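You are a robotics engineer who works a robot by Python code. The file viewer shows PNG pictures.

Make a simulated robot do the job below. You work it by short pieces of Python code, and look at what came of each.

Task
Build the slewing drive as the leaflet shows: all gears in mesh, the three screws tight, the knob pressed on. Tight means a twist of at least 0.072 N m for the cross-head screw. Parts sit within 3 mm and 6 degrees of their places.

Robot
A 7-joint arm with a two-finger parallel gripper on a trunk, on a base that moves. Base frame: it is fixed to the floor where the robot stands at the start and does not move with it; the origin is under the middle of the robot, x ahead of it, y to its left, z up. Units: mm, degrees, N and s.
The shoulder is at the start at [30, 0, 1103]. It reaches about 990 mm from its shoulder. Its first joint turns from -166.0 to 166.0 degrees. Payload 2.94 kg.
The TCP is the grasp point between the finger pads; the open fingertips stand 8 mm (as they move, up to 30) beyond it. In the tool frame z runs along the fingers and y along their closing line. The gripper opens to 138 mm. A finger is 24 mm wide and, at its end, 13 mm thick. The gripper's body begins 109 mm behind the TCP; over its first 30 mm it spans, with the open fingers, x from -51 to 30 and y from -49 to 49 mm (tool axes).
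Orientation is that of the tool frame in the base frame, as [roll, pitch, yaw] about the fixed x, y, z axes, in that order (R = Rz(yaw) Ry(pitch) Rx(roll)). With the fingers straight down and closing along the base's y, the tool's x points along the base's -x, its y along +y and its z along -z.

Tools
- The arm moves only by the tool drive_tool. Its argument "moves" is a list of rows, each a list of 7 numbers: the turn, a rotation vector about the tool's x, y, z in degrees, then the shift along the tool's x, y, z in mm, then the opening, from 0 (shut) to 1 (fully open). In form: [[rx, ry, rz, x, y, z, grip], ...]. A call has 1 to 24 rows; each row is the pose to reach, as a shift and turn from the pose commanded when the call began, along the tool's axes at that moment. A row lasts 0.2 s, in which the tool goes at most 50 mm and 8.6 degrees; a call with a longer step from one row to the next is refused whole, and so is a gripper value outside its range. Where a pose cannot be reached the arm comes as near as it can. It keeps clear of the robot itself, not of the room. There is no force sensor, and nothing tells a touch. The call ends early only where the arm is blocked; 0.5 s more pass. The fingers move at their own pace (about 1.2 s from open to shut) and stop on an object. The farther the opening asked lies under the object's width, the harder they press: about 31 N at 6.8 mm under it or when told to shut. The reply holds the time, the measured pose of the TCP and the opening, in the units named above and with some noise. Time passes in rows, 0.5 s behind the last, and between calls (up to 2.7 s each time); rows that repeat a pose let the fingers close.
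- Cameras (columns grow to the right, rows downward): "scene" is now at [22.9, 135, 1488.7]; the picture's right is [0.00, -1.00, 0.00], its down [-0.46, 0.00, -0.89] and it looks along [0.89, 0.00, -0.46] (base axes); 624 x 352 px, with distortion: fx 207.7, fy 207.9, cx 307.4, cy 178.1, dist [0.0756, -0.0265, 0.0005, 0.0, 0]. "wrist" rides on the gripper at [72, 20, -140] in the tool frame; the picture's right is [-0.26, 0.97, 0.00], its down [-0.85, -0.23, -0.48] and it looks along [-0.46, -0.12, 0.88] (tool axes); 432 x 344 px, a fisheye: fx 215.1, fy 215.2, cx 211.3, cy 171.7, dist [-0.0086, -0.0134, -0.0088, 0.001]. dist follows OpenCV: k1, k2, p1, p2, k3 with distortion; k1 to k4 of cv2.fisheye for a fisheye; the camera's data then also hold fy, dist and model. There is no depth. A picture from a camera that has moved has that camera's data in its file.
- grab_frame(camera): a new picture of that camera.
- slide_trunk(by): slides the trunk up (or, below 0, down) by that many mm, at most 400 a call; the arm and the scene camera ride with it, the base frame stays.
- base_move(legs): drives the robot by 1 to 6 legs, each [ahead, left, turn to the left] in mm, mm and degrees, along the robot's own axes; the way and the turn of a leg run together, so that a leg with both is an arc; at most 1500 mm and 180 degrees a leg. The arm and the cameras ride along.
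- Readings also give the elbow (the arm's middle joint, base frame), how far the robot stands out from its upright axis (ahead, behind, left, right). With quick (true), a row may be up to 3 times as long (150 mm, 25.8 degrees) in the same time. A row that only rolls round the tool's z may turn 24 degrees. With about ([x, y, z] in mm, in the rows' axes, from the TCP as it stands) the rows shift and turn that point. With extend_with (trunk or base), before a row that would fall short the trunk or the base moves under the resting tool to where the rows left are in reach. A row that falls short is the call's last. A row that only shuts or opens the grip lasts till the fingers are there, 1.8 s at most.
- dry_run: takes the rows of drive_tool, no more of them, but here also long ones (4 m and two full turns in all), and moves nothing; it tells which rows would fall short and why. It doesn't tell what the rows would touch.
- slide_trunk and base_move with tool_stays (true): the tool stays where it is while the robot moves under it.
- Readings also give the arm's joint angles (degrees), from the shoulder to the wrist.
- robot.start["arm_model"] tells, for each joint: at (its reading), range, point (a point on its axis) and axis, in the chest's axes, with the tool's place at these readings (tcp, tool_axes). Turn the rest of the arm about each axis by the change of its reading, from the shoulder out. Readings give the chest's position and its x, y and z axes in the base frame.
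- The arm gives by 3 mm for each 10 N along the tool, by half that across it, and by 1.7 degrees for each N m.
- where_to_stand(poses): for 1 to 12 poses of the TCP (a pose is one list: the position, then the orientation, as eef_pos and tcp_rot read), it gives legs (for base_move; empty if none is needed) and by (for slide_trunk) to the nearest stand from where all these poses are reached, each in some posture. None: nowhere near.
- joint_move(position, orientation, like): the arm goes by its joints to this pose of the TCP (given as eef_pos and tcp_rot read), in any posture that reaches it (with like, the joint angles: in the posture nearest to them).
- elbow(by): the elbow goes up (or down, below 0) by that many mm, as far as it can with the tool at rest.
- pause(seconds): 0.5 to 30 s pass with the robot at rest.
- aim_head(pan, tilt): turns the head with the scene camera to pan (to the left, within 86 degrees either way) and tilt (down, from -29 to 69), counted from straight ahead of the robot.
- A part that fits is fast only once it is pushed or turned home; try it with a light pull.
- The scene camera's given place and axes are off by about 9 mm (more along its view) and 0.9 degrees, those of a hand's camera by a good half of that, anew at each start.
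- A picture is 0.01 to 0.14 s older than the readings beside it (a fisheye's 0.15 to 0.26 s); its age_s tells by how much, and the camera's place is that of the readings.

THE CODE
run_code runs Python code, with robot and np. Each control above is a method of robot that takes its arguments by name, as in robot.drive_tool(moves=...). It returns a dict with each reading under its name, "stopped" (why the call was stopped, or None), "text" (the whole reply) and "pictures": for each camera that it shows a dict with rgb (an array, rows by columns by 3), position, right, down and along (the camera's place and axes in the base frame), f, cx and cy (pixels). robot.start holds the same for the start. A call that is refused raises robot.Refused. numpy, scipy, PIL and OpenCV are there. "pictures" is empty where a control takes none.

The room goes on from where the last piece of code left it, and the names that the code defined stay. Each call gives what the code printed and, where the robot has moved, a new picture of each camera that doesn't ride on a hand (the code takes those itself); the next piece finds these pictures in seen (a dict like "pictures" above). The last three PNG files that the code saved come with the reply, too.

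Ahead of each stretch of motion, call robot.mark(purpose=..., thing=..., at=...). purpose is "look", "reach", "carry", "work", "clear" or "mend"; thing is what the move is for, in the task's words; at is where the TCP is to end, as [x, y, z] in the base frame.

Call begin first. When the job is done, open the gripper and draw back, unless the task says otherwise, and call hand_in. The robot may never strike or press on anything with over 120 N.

Request:
begin()

```text
The code runs in /workdir/runs/start0.
t: 0.0
eef_pos: [289.5, -195.5, 1076.5]
tcp_rot: [179.9, 0.0, 179.9]
grip_width: 138.2
joint angles: [26.2, -6.8, -10.0, 121.5, -1.3, 65.2, -35.6]
elbow: [18.7, -1.5, 1466.8]
trunk travel left (down, up): [-324.0, 130.0]
robot x, y, heading: [-0.6, -0.0, 0.1]
stands out: [340.0, 283.0, 283.0, 288.0]
chest position: [-0.6, -1.0, 1104.8]
chest axes: [[1.0, 0.0, 0.0], [0.0, 1.0, 0.0], [0.0, 0.0, 1.0]]
head pan, tilt: [0.0, 27.2]
at 0 s; pictures: scene
```

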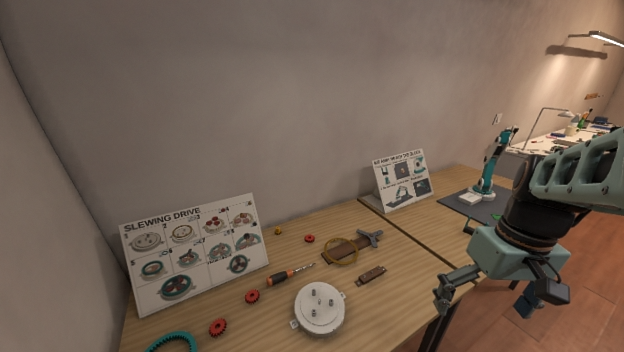

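```python
import numpy as np, cv2, json, os
from PIL import Image
s=robot.start
print(s.keys())
for k,v in s.items():
    if k not in('pictures',): print(k, v)
p=s['pictures']['scene']
print({k:v for k,v in p.items() if k!='rgb'})
r=robot.grab_frame(camera='wrist')
print(r.keys()); print(r['text'])
w=r['pictures']['wrist']
print({k:v for k,v in w.items() if k!='rgb'})
Image.fromarray(w['rgb']).resize((1296,1032),Image.LANCZOS).save('w0.png')
Image.fromarray(p['rgb']).resize((1872,1056),Image.LANCZOS).save('s0.png')
print(os.getcwd(), os.listdir('.'))
```

```text
dict_keys(['stopped', 'text', 't', 'eef_pos', 'tcp_rot', 'grip_width', 'joint angles', 'elbow', 'trunk travel left (down, up)', 'robot x, y, heading', 'stands out', 'chest position', 'chest axes', 'head pan, tilt', 'pictures', 'arm_model'])
stopped None
text t: 0.0
eef_pos: [289.5, -195.5, 1076.5]
tcp_rot: [179.9, 0.0, 179.9]
grip_width: 138.2
joint angles: [26.2, -6.8, -10.0, 121.5, -1.3, 65.2, -35.6]
elbow: [18.7, -1.5, 1466.8]
trunk travel left (down, up): [-324.0, 130.0]
robot x, y, heading: [-0.6, -0.0, 0.1]
stands out: [340.0, 283.0, 283.0, 288.0]
chest position: [-0.6, -1.0, 1104.8]
chest axes: [[1.0, 0.0, 0.0], [0.0, 1.0, 0.0], [0.0, 0.0, 1.0]]
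head pan, tilt: [0.0, 27.2]
t 0.0
eef_pos [289.5, -195.5, 1076.5]
tcp_rot [179.9, 0.0, 179.9]
grip_width 138.2
joint angles [26.2, -6.8, -10.0, 121.5, -1.3, 65.2, -35.6]
elbow [18.7, -1.5, 1466.8]
trunk travel left (down, up) [-324.0, 130.0]
robot x, y, heading [-0.6, -0.0, 0.1]
stands out [340.0, 283.0, 283.0, 288.0]
chest position [-0.6, -1.0, 1104.8]
chest axes [[1.0, 0.0, 0.0], [0.0, 1.0, 0.0], [0.0, 0.0, 1.0]]
head pan, tilt [0.0, 27.2]
arm_model {'at': [26.22, -6.76, -9.96, 121.5, -1.28, 65.16, -35.57], 'range': [[-164.0, 164.0], [-84.0, 118.0], [-147.0, 147.0], [2.0, 147.0], [-164.0, 164.0], [-115.0, 115.0], [-172.0, 172.0]], 'point': [[30.0, 0.0, -140.0], [30.0, 0.0, 0.0], [18.6, 5.6, 107.2], [19.4, -1.4, 361.5], [113.3, -69.5, 345.5], [289.0, -195.1, 245.5], [289.0, -195.1, 175.5]], 'axis': [[0.0, 0.0, -1.0], [0.4419, 0.8971, 0.0], [-0.1057, 0.052, 0.993], [0.5892, 0.8077, 0.0204], [0.7382, -0.528, -0.4199], [0.5818, 0.8134, 0.0001], [0.0003, -0.0001, -1.0]], 'slides': [False, False, False, False, False, False, False], 'tcp': [289.0, -195.1, -26.5], 'tool_axes': [[-1.0, 0.0001, -0.0003], [0.0001, 1.0, -0.0001], [0.0003, -0.0001, -1.0]]}
{'position': array([  22.9,  135. , 1488.7]), 'right': array([ 0., -1.,  0.]), 'down': array([-0.4572,  0.    , -0.8894]), 'along': array([ 0.8894,  0.    , -0.4572]), 'f': 207.7, 'cx': 307.4, 'cy': 178.1, 'fy': 207.9, 'dist': array([ 0.0756, -0.0265,  0.0005,  0.    ,  0.    ]), 'model': 'radial', 'age_s': 0.021}
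dict_keys(['stopped', 'text', 'taken', 'pictures'])
taken
{'position': array([ 215.8, -175.2, 1215.4]), 'right': array([ 2.617e-01,  9.652e-01, -7.000e-04]), 'down': array([ 0.8489, -0.2298,  0.4759]), 'along': array([ 0.4591, -0.1251, -0.8796]), 'f': 215.1, 'cx': 211.3, 'cy': 171.7, 'fy': 215.2, 'dist': array([-0.0086, -0.0134, -0.0088,  0.001 ]), 'model': 'fisheye', 'age_s': 0.165}
/workdir/runs/start0 ['now.json', '.link', 's0.png', '.new', '.mark', '.shown', 'printed.txt', 'w0.png', 'pics']
at 0 s; pictures: w0.png, s0.png
```

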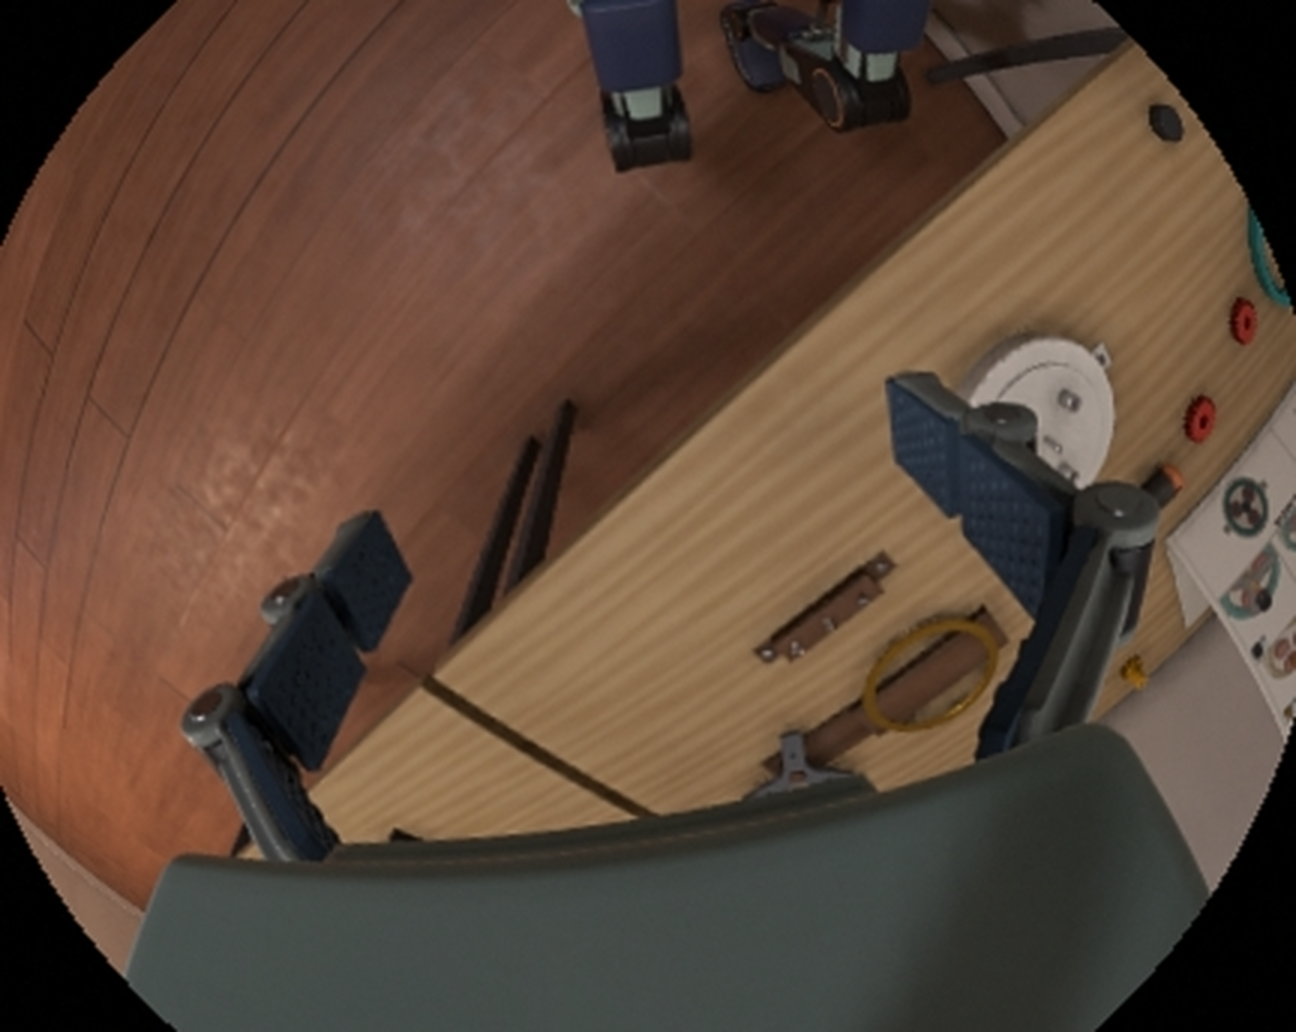

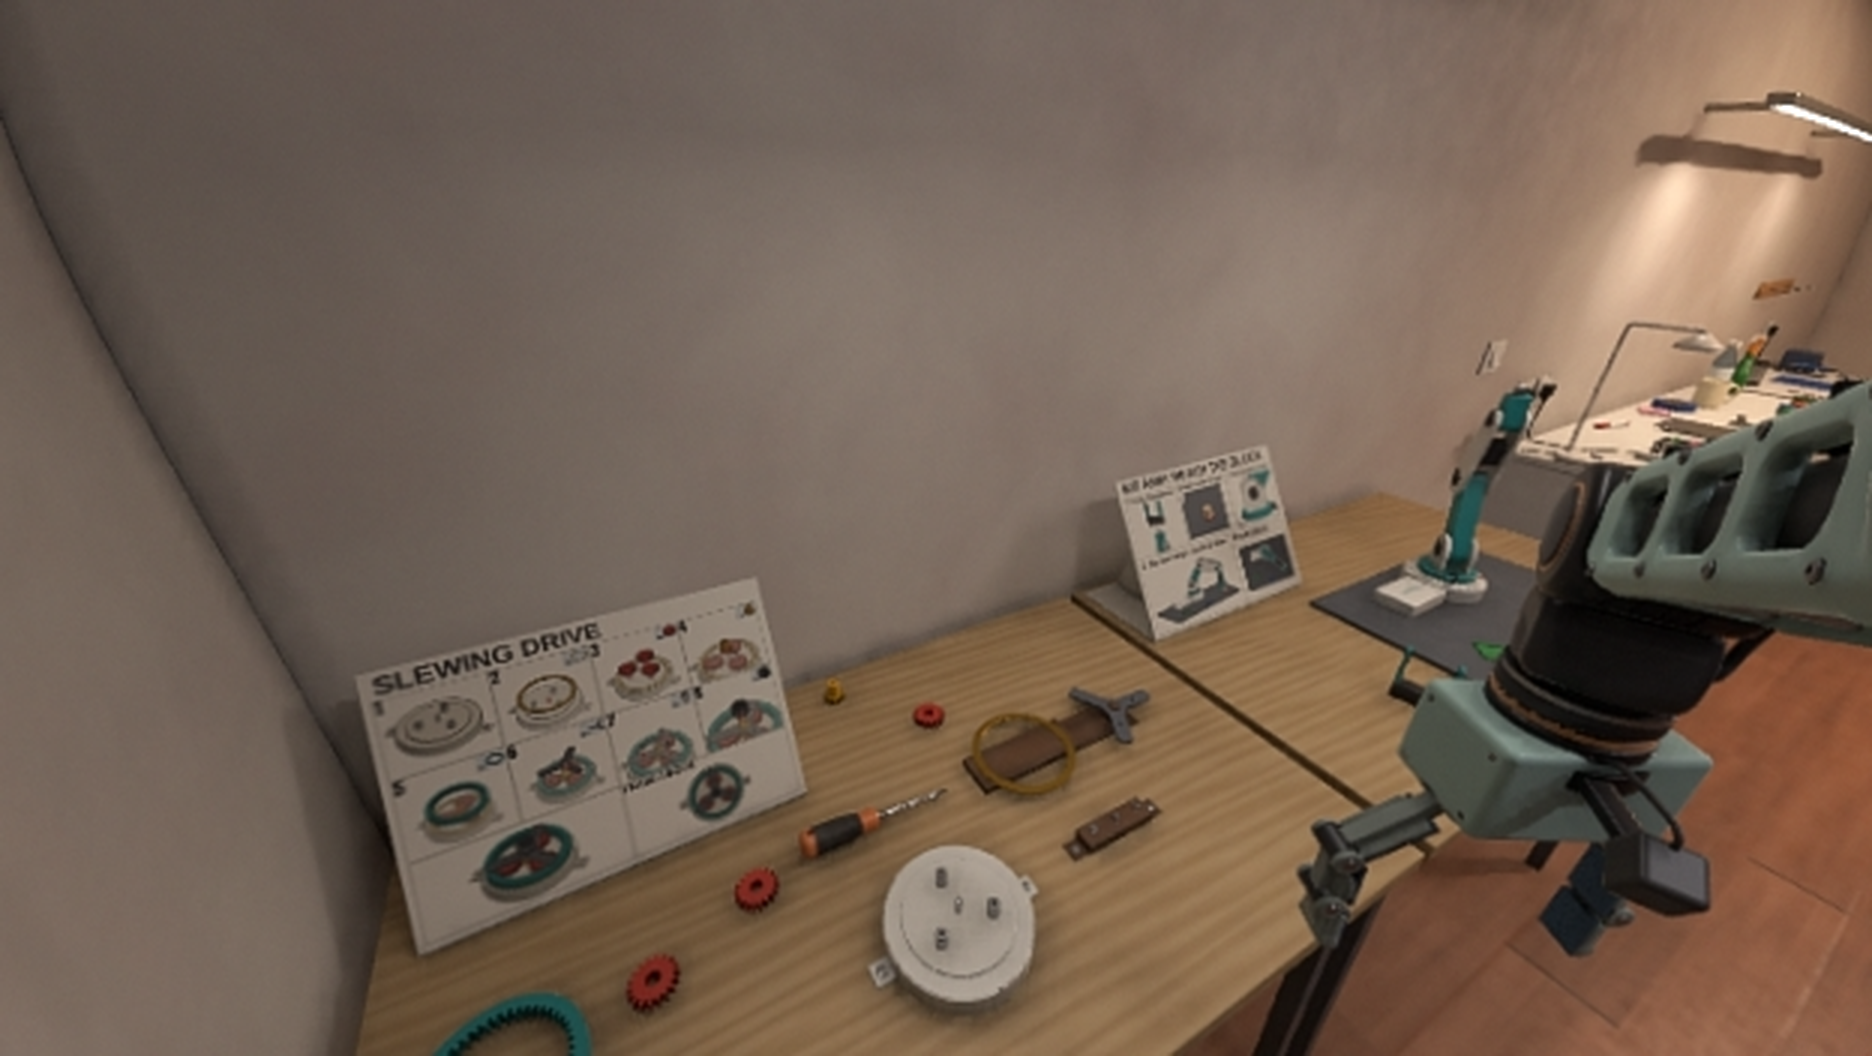

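```python
helper = r'''
import numpy as np, cv2, pickle
from PIL import Image, ImageDraw
from scipy.spatial.transform import Rotation as Rot
from scipy.optimize import least_squares
np.set_printoptions(precision=2, suppress=True, linewidth=160)
def Kmat(c): return np.array([[c['f'],0,c['cx']],[0,c['fy'],c['cy']],[0,0,1.]])
def Rcam(c): return np.stack([c['right'],c['down'],c['along']],1)
def rays(c,uv):
    uv=np.asarray(uv,float).reshape(-1,1,2)
    if c['model']=='fisheye':
        k=c['dist']; x=(uv[:,0,0]-c['cx'])/c['f']; y=(uv[:,0,1]-c['cy'])/c['fy']
        td=np.hypot(x,y); t=td.copy()
        for _ in range(20):
            t2=t*t
            t=t-(t*(1+k[0]*t2+k[1]*t2**2+k[2]*t2**3+k[3]*t2**4)-td)/(1+3*k[0]*t2+5*k[1]*t2**2+7*k[2]*t2**3+9*k[3]*t2**4)
        s=np.sin(t)/np.maximum(td,1e-9)
        d=np.stack([x*s,y*s,np.cos(t)],1)
    else:
        n=cv2.undistortPointsIter(uv,Kmat(c),np.asarray(c['dist'],float),None,None,(3,100,1e-9))[:,0]
        d=np.c_[n,np.ones(len(n))]; d/=np.linalg.norm(d,axis=1)[:,None]
    return d@Rcam(c).T
def proj(c,P):
    P=np.asarray(P,float).reshape(-1,3)
    q=(P-c['position'])@Rcam(c)
    if c['model']=='fisheye':
        k=c['dist']; r=np.hypot(q[:,0],q[:,1]); t=np.arctan2(r,q[:,2]); t2=t*t
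        td=t*(1+k[0]*t2+k[1]*t2**2+k[2]*t2**3+k[3]*t2**4); s=td/np.maximum(r,1e-9)
        return np.stack([c['cx']+c['f']*q[:,0]*s,c['cy']+c['fy']*q[:,1]*s],1)
    k1,k2,p1,p2,k3=c['dist']
    x=q[:,0]/q[:,2]; y=q[:,1]/q[:,2]; r2=x*x+y*y
    g=1+k1*r2+k2*r2**2+k3*r2**3
    xd=x*g+2*p1*x*y+p2*(r2+2*x*x); yd=y*g+p1*(r2+2*y*y)+2*p2*x*y
    return np.stack([c['cx']+c['f']*xd,c['cy']+c['fy']*yd],1)
def onz(c,uv,z):
    d=rays(c,uv); t=(z-c['position'][2])/d[:,2]
    return c['position']+d*t[:,None]
def tri(obs):
    A=np.zeros((3,3)); b=np.zeros(3)
    for c,uv in obs:
        d=rays(c,uv)[0]; M=np.eye(3)-np.outer(d,d); A+=M; b+=M@c['position']
    P=np.linalg.solve(A,b)
    return P,[np.round(proj(c,P)[0]-np.array(uv),2) for c,uv in obs]
def crop(c,x0,y0,x1,y1,s,name,grid=10,pts=None,gamma=1.0):
    im=c['rgb'] if isinstance(c,dict) else c
    M=np.array([[1/s,0,x0+0.5/s-0.5],[0,1/s,y0+0.5/s-0.5]])
    o=cv2.warpAffine(im,M,(int((x1-x0)*s),int((y1-y0)*s)),flags=cv2.INTER_CUBIC|cv2.WARP_INVERSE_MAP)
    if gamma!=1: o=(255*(np.clip(o,0,255)/255.)**gamma)
    o=Image.fromarray(np.clip(o,0,255).astype(np.uint8)); D=ImageDraw.Draw(o)
    if grid:
        for x in range(-(-x0//grid)*grid,x1,grid):
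            X=(x-x0+0.5)*s; D.line([X,0,X,8],fill=(255,255,0)); D.text((X+2,8),str(x),fill=(255,255,0))
        for y in range(-(-y0//grid)*grid,y1,grid):
            Y=(y-y0+0.5)*s; D.line([0,Y,8,Y],fill=(255,255,0)); D.text((10,Y-5),str(y),fill=(255,255,0))
    if pts is not None:
        for (u,v) in pts:
            X=(u-x0+0.5)*s; Y=(v-y0+0.5)*s; D.ellipse([X-1,Y-1,X+1,Y+1],fill=(0,255,0))
    if name: o.save(name)
    return o
def ortho(c,z,cx,cy,half,s,name=None,grid=50,halfy=None,gamma=1.0,pts=None):
    # plan view: picture up = +x, picture left = +y
    halfy=halfy or half
    H=int(2*half*s); W=int(2*halfy*s)
    r,q=np.mgrid[0:H,0:W]
    X=cx+half-(r+.5)/s; Y=cy+halfy-(q+.5)/s
    P=np.stack([X.ravel(),Y.ravel(),np.full(X.size,float(z))],1)
    uv=proj(c,P).astype(np.float32)
    front=((P-c['position'])@c['along'])>0
    uv[~front]=-100
    o=cv2.remap(c['rgb'],uv[:,0].reshape(H,W),uv[:,1].reshape(H,W),cv2.INTER_CUBIC)
    if gamma!=1: o=(255*(o/255.)**gamma).astype(np.uint8)
    o=Image.fromarray(o); D=ImageDraw.Draw(o)
    if grid:
        for x in np.arange(np.ceil((cx-half)/grid)*grid,cx+half,grid):
            R=(cx+half-x)*s; D.line([0,R,10,R],fill=(255,255,0)); D.text((12,R-5),'%g'%x,fill=(255,255,0))
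            for y in np.arange(np.ceil((cy-halfy)/grid)*grid,cy+halfy,grid):
                Q=(cy+halfy-y)*s; D.point([Q,R],fill=(0,255,255)); D.line([Q-2,R,Q+2,R],fill=(0,255,255))
        for y in np.arange(np.ceil((cy-halfy)/grid)*grid,cy+halfy,grid):
            Q=(cy+halfy-y)*s; D.line([Q,0,Q,10],fill=(255,255,0)); D.text((Q+2,10),'%g'%y,fill=(255,255,0))
    if pts is not None:
        for p in pts:
            R=(cx+half-p[0])*s; Q=(cy+halfy-p[1])*s; D.ellipse([Q-1,R-1,Q+1,R+1],fill=(0,255,0))
    if name: o.save(name)
    return o
def stack(camera,n=8):
    cs=[robot.grab_frame(camera=camera)['pictures'][camera] for _ in range(n)]
    c=dict(cs[-1]); c['rgb']=np.clip(np.mean([k['rgb'].astype(float) for k in cs],0)+.5,0,255).astype(np.uint8)
    for key in('position','right','down','along'): c[key]=np.mean([k[key] for k in cs],0)
    U,S,V=np.linalg.svd(Rcam(c)); R=U@V
    c['right'],c['down'],c['along']=R[:,0],R[:,1],R[:,2]
    c['all']=cs
    return c
'''
open('helper.py','w').write(helper); exec(helper)
S0=s['pictures']['scene']; W0=w
for nm,a,b in [('red1',(653,981),(1243,320)),('red2',(756,888),(1200,418)),('sun',(834,692),(1134,673)),('hL',(1074,850),(882,567)),('hR',(1148,808),(767,654)),('ear',(881,971),(1101,354)),('tbl',(1425,851),(428,681))]:
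    print(nm,tri([(S0,(np.array(a)+.5)/3-.5),(W0,(np.array(b)+.5)/3-.5)]))
```

```text
red1 (array([393.69, 408.28, 783.4 ]), [array([-0.38,  3.16]), array([0.85, 2.38])])
red2 (array([487.3 , 328.01, 785.62]), [array([-0.25,  2.38]), array([0.62, 2.26])])
sun (array([796.74, 279.3 , 802.14]), [array([-0.37,  1.41]), array([0.05, 1.8 ])])
hL (array([540.64, -49.97, 787.48]), [array([-0.05,  0.28]), array([-0.02,  0.35])])
hR (array([ 602.71, -160.04,  788.14]), [array([-0.08,  0.05]), array([-0.09,  0.06])])
ear (array([400.83, 177.79, 784.7 ]), [array([0.14, 2.47]), array([0.84, 2.26])])
tbl (array([ 527.35, -444.74,  822.32]), [array([-0.27, -0.76]), array([-0.19, -0.91])])
at 0 s; pictures: none, as the robot has not moved
```

```python
robot.mark(purpose='look',thing='leaflet and parts',at=[289.5,-195.5,1076.5])
r=robot.aim_head(pan=22,tilt=52)
print(r['text'])
S1=stack('scene',10)
print({k:v for k,v in S1.items() if k not in('rgb','all')})
crop(S1,0,0,624,352,3,'s1.png',grid=50)
ortho(S1,778,500,100,500,1.3,'o1.png',grid=100,halfy=600)
```

```text
t: 1.6
eef_pos: [289.5, -195.5, 1076.5]
tcp_rot: [179.9, 0.0, 179.9]
grip_width: 138.2
joint angles: [26.2, -6.8, -10.0, 121.5, -1.3, 65.2, -35.6]
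elbow: [18.7, -1.5, 1466.8]
trunk travel left (down, up): [-324.0, 130.0]
robot x, y, heading: [-0.6, -0.0, 0.1]
stands out: [340.0, 283.0, 283.0, 288.0]
chest position: [-0.6, -1.0, 1104.8]
chest axes: [[1.0, 0.0, 0.0], [0.0, 1.0, 0.0], [0.0, 0.0, 1.0]]
head pan, tilt: [22.0, 51.9]
{'position': array([  -2.9,  166.1, 1448.1]), 'right': array([ 0.37, -0.93,  0.  ]), 'down': array([-0.73, -0.29, -0.62]), 'along': array([ 0.57,  0.23, -0.79]), 'f': 207.7, 'cx': 307.4, 'cy': 178.1, 'fy': 207.9, 'dist': array([ 0.08, -0.03,  0.  ,  0.  ,  0.  ]), 'model': 'radial', 'age_s': 0.029}
at 2 s; pictures: scene, s1.png, o1.png
```

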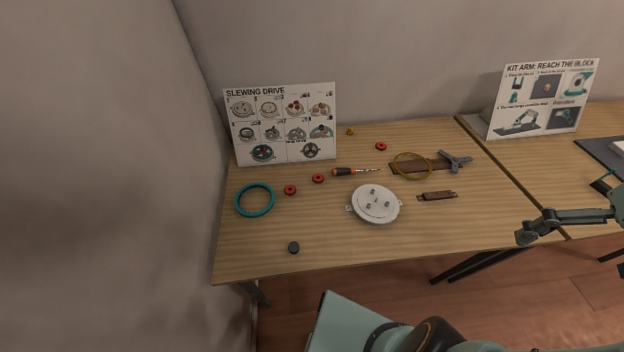

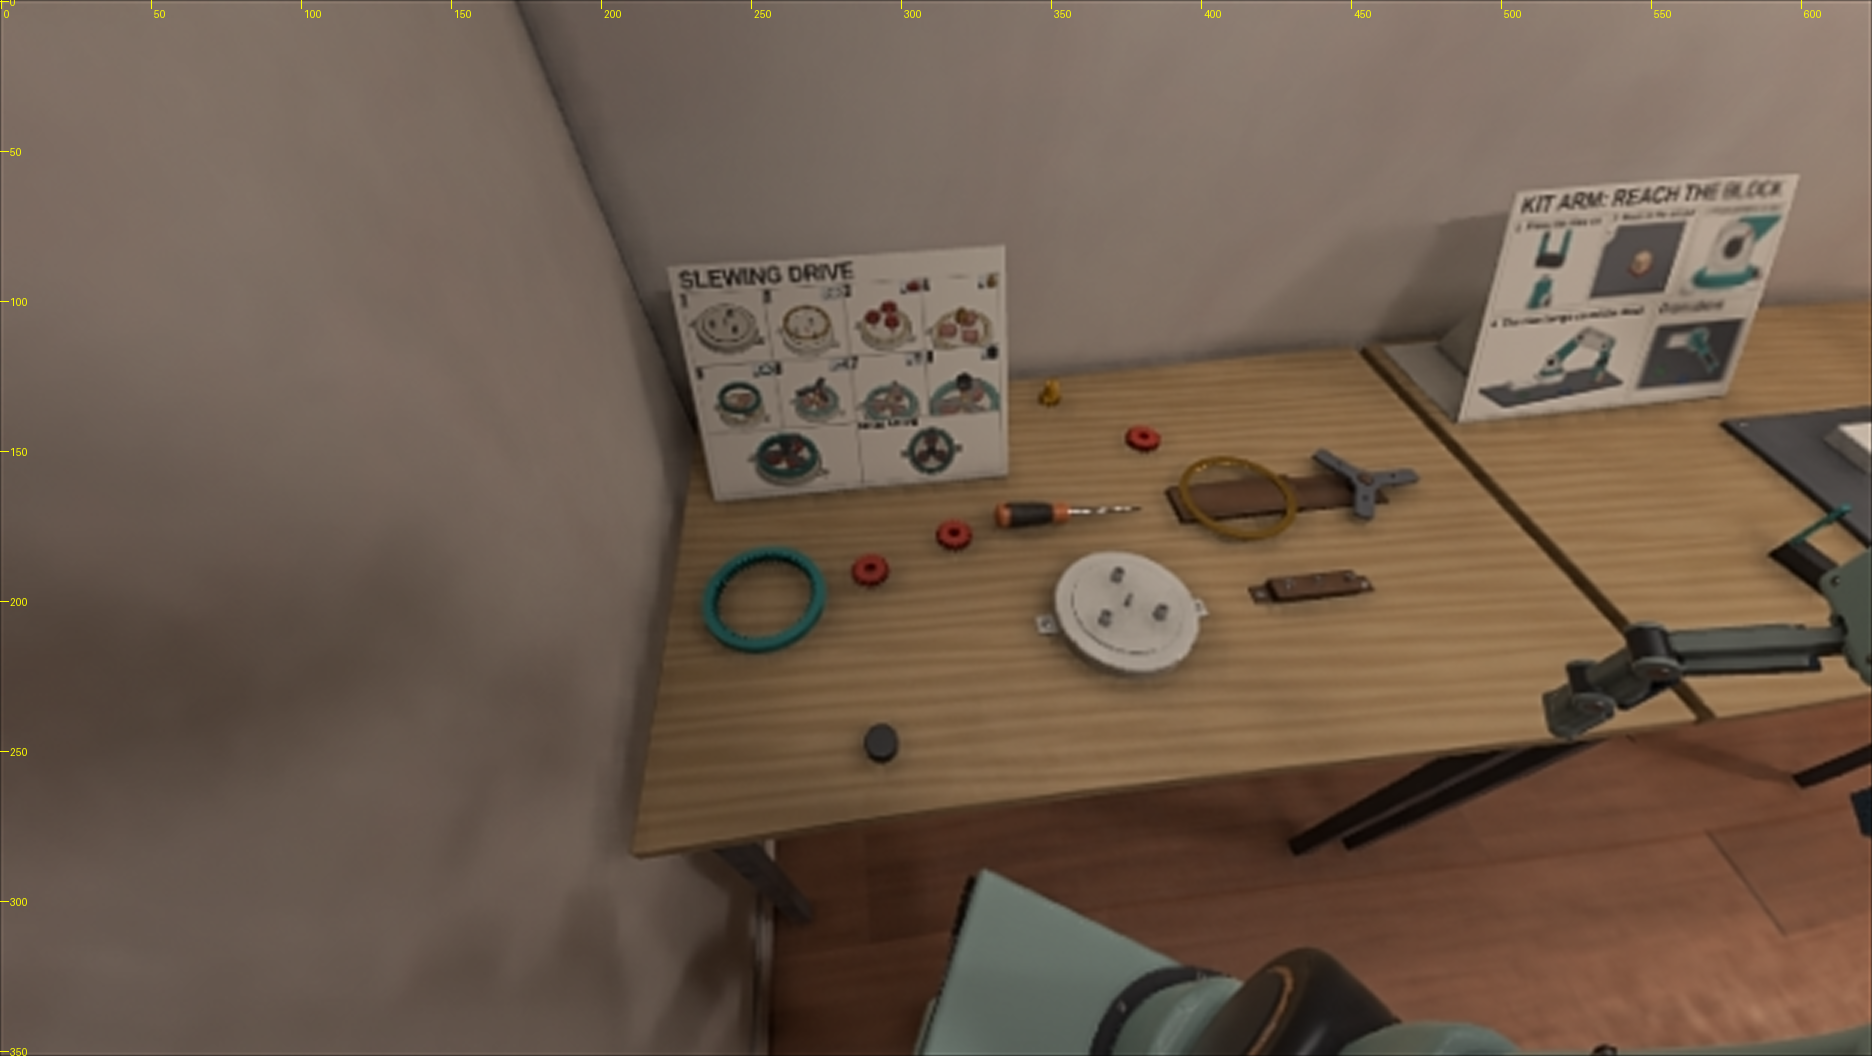

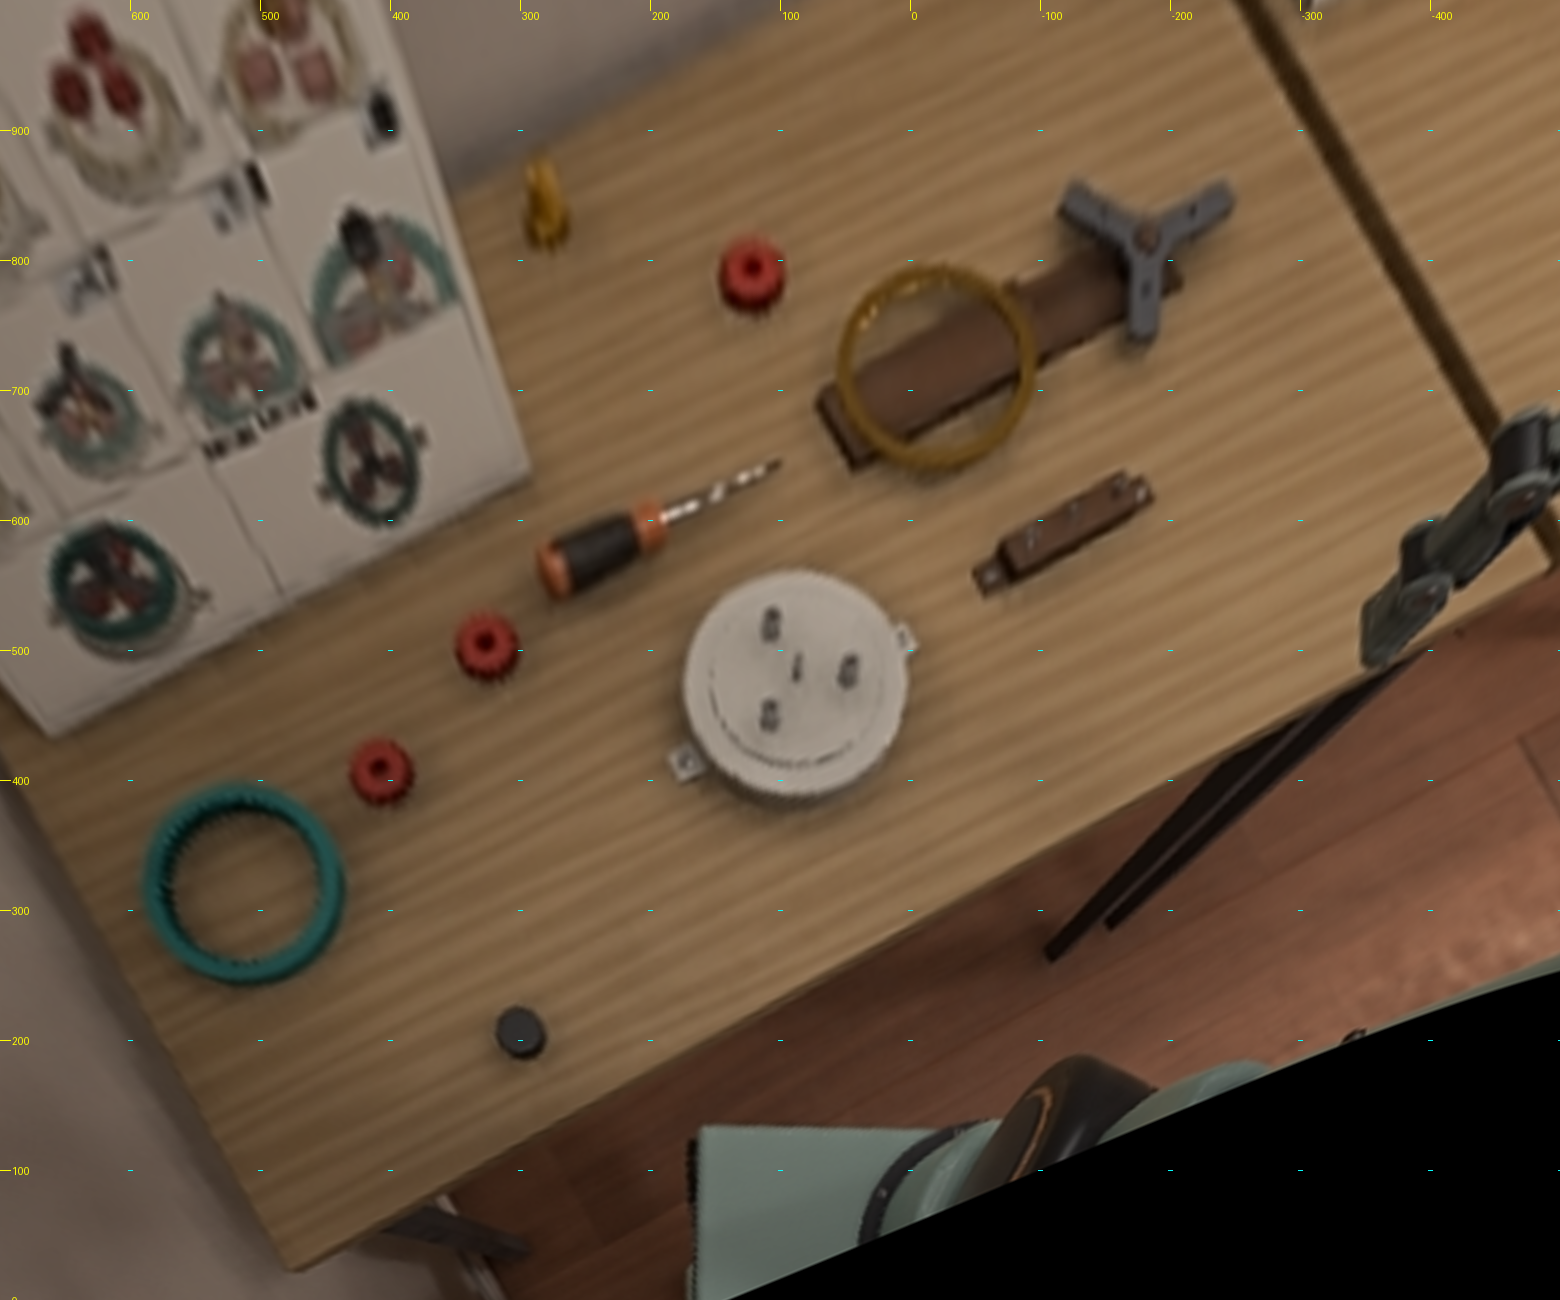

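```python
crop(S1,218,78,342,170,12,'a.png',grid=0)
crop(S0,112,186,276,322,9,'b.png',grid=0)
crop(S1,325,120,480,230,10,'c.png',grid=10)
for nm,a,b in [('BL',(420,953),(715,500)),('BR',(806,792),(1008,474)),('TL',(356,677),(667,266)),('TR',(754,578),(1005,244))]:
    print(nm,tri([(S0,(np.array(a)+.5)/3-.5),(S1,(np.array(b)+.5)/3-.5)]), onz(S1,(np.array(b)+.5)/3-.5,778))
```

```text
BL (array([464.43, 699.71, 731.28]), [array([1.15, 0.17]), array([-0.7 , -0.38])]) [[433.27 661.   778.  ]]
BR (array([590.84, 282.75, 828.34]), [array([0.49, 0.07]), array([-0.42, -0.19])]) [[638.64 290.15 778.  ]]
TL (array([ 597.63,  767.45, 1015.69]), [array([ 0.57, -0.03]), array([-0.38, -0.09])]) [[ 927.83 1095.38  778.  ]]
TR (array([ 727.38,  355.68, 1064.16]), [array([ 0.23, -0.09]), array([-0.25,  0.05])]) [[1272.89  495.71  778.  ]]
at 2 s; pictures: a.png, b.png, c.png
```

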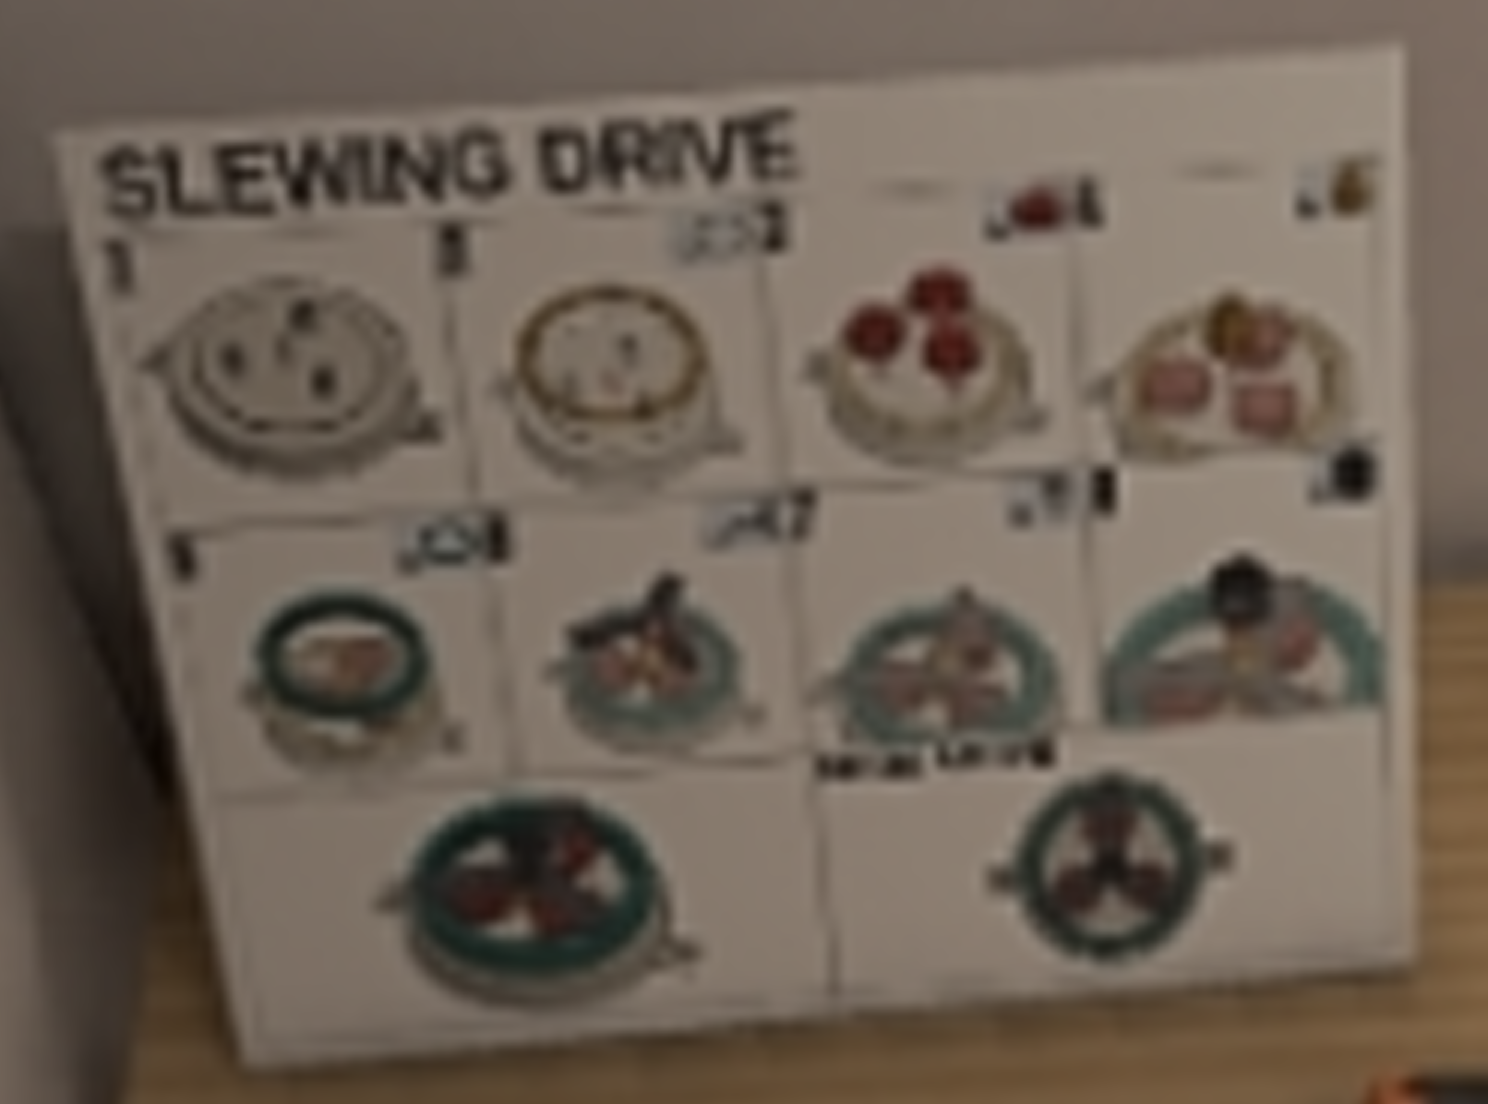

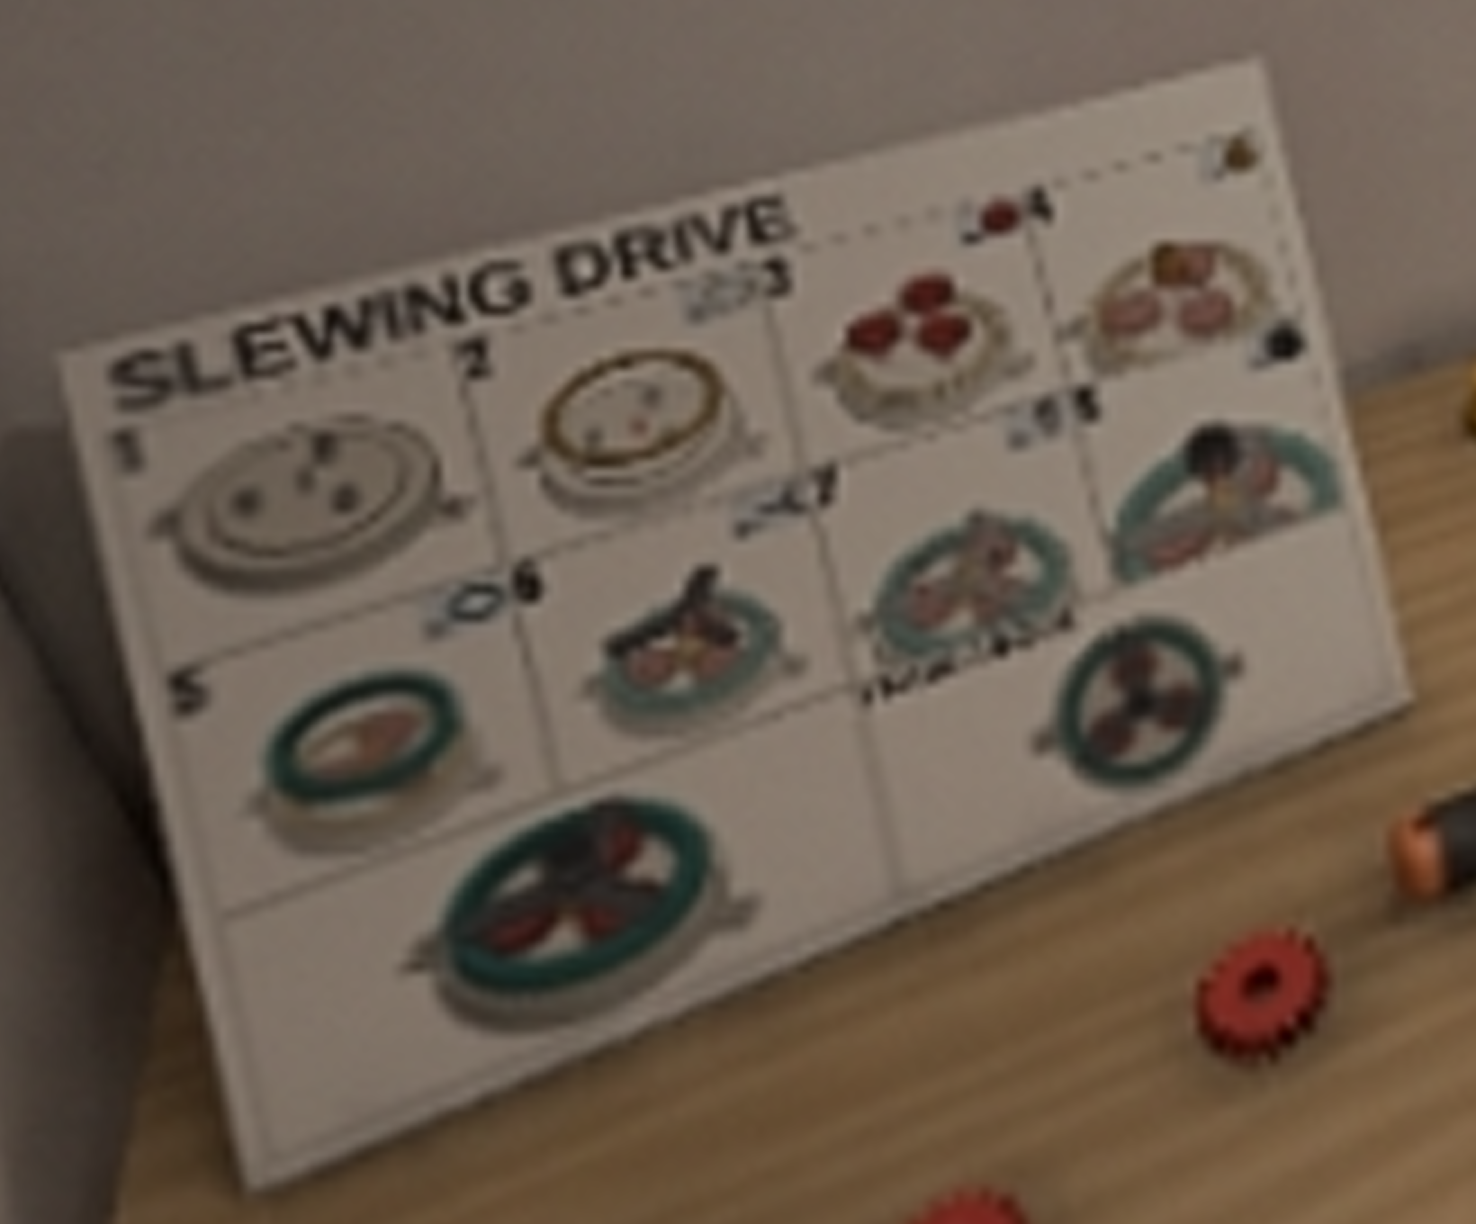

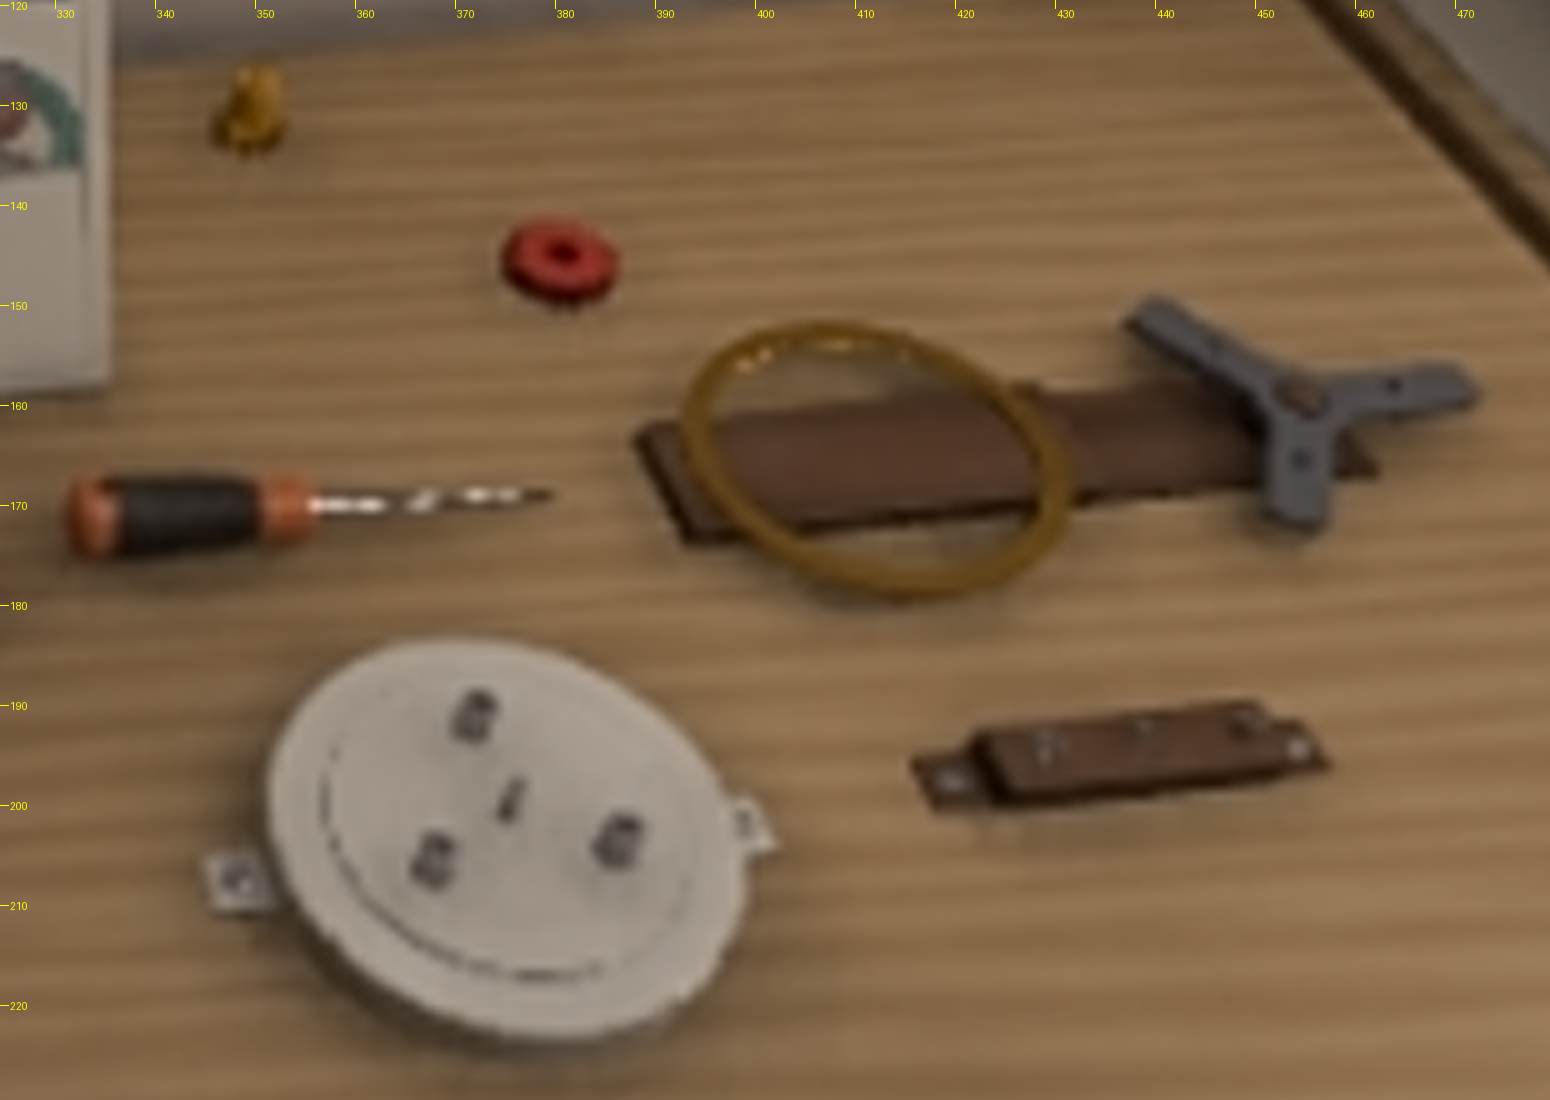

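```python
def Rtool(yaw,tilt=0):
    # yaw: heading (deg) of the tool's +x (camera side) in the base plane; tilt>0: fingers lean toward the camera side (camera comes above the TCP)
    a=np.radians(yaw); x=np.array([np.cos(a),np.sin(a),0]); z=np.array([0,0,-1.]); y=np.cross(z,x)
    R=np.stack([x,y,z],1)
    return R@Rot.from_euler('y',tilt,degrees=True).as_matrix()
def eul(R): return Rot.from_matrix(R).as_euler('xyz',degrees=True)
def Rof(e): return Rot.from_euler('xyz',e,degrees=True).as_matrix()
print(Rtool(0,27), Rtool(0,27)@np.array([72,20,-140]))
P={'base':(470,88,830),'brass':(700,-15,800),'r1':(400,408,790),'r2':(497,326,790),'r3':(780,122,790),'sun':(820,280,800),'teal':(315,510,790),'spider':(780,-170,810),'screws':(560,-115,800),'driver':(570,240,795),'knob':(203,298,790)}
for k,p in P.items():
    az=np.degrees(np.arctan2(p[1],p[0]-30))
    out=[]
    for yaw,t in((180+az,0),(az,27)):
        r=robot.where_to_stand(poses=[list(p)+list(eul(Rtool(yaw,t)))])
        out.append(r['text'])
    print(k,out)
r=robot.where_to_stand(poses=[list(p)+list(eul(Rtool(209,0))) for p in P.values()]); print(r)
print(onz(W0,np.array([[645,165],[870,125]])/3,0))
```

```text
[[ 0.89  0.    0.45]
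 [ 0.   -1.    0.  ]
 [ 0.45  0.   -0.89]] [  0.59 -20.   157.43]
base ['legs: []\nby: 0.0', 'legs: []\nby: 0.0']
brass ['legs: [[150.0, -150.0, 0.0]]\nby: 0.0', 'legs: []\nby: 0.0']
r1 ['legs: []\nby: 0.0', 'legs: []\nby: 0.0']
r2 ['legs: []\nby: 0.0', 'legs: []\nby: 0.0']
r3 ['legs: [[300.0, -75.0, 0.0], [0.0, 0.0, 15.0]]\nby: -300.0', 'legs: [[75.0, 0.0, 0.0]]\nby: 0.0']
sun ['legs: [[375.0, 0.0, 0.0], [0.0, 0.0, 60.0]]\nby: -300.0', 'legs: [[225.0, 0.0, 0.0]]\nby: -300.0']
teal ['legs: [[75.0, 0.0, 0.0]]\nby: 0.0', 'legs: []\nby: 0.0']
spider ['legs: [[225.0, -300.0, 0.0]]\nby: 0.0', 'legs: [[75.0, -75.0, 0.0]]\nby: 0.0']
screws ['legs: []\nby: 0.0', 'legs: []\nby: 0.0']
driver ['legs: [[0.0, 75.0, 0.0]]\nby: 0.0', 'legs: []\nby: 0.0']
knob ['legs: []\nby: 0.0', 'legs: []\nby: 100.0']
{'stopped': None, 'text': 'legs: [[300.0, 0.0, 0.0], [0.0, 0.0, 30.0]]\nby: -300.0', 'legs': [[300.0, 0.0, 0.0], [0.0, 0.0, 30.0]], 'by': -300.0, 'pictures': {}}
[[ 163.84 -141.28    0.  ]
 [ 165.12  295.35    0.  ]]
at 2 s; pictures: scene
```

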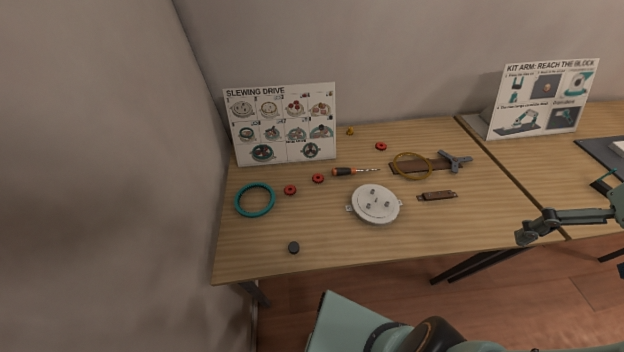

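```python
W0=stack('wrist',10)
crop(W0,160,0,400,110,6,'a.png',grid=20,gamma=0.55)
crop(S1,190,250,624,352,4,'b.png',grid=20,gamma=0.6)
crop(S0,400,120,624,352,5,'c.png',grid=20,gamma=0.7)
print(robot.dry_run(moves=[[0,0,0,-400,0,280,1]])['text'])
print(robot.dry_run(moves=[[0,0,0,-480,300,280,1]])['text'])
```

```text
every row is in reach
would fall short: row 1 (row 1: the arm is stretched; short by 41.0 mm and 0.0 degrees; no clear posture reaches the last pose from here; it does with the base 100.0 mm ahead and 0.0 to the left; it does with the tool turned by [21.0, -21.0, 0.0] degrees about the base axes; with extend_with the robot looks for a place from which the rows are in reach)
at 2 s; pictures: scene, a.png, b.png, c.png
```

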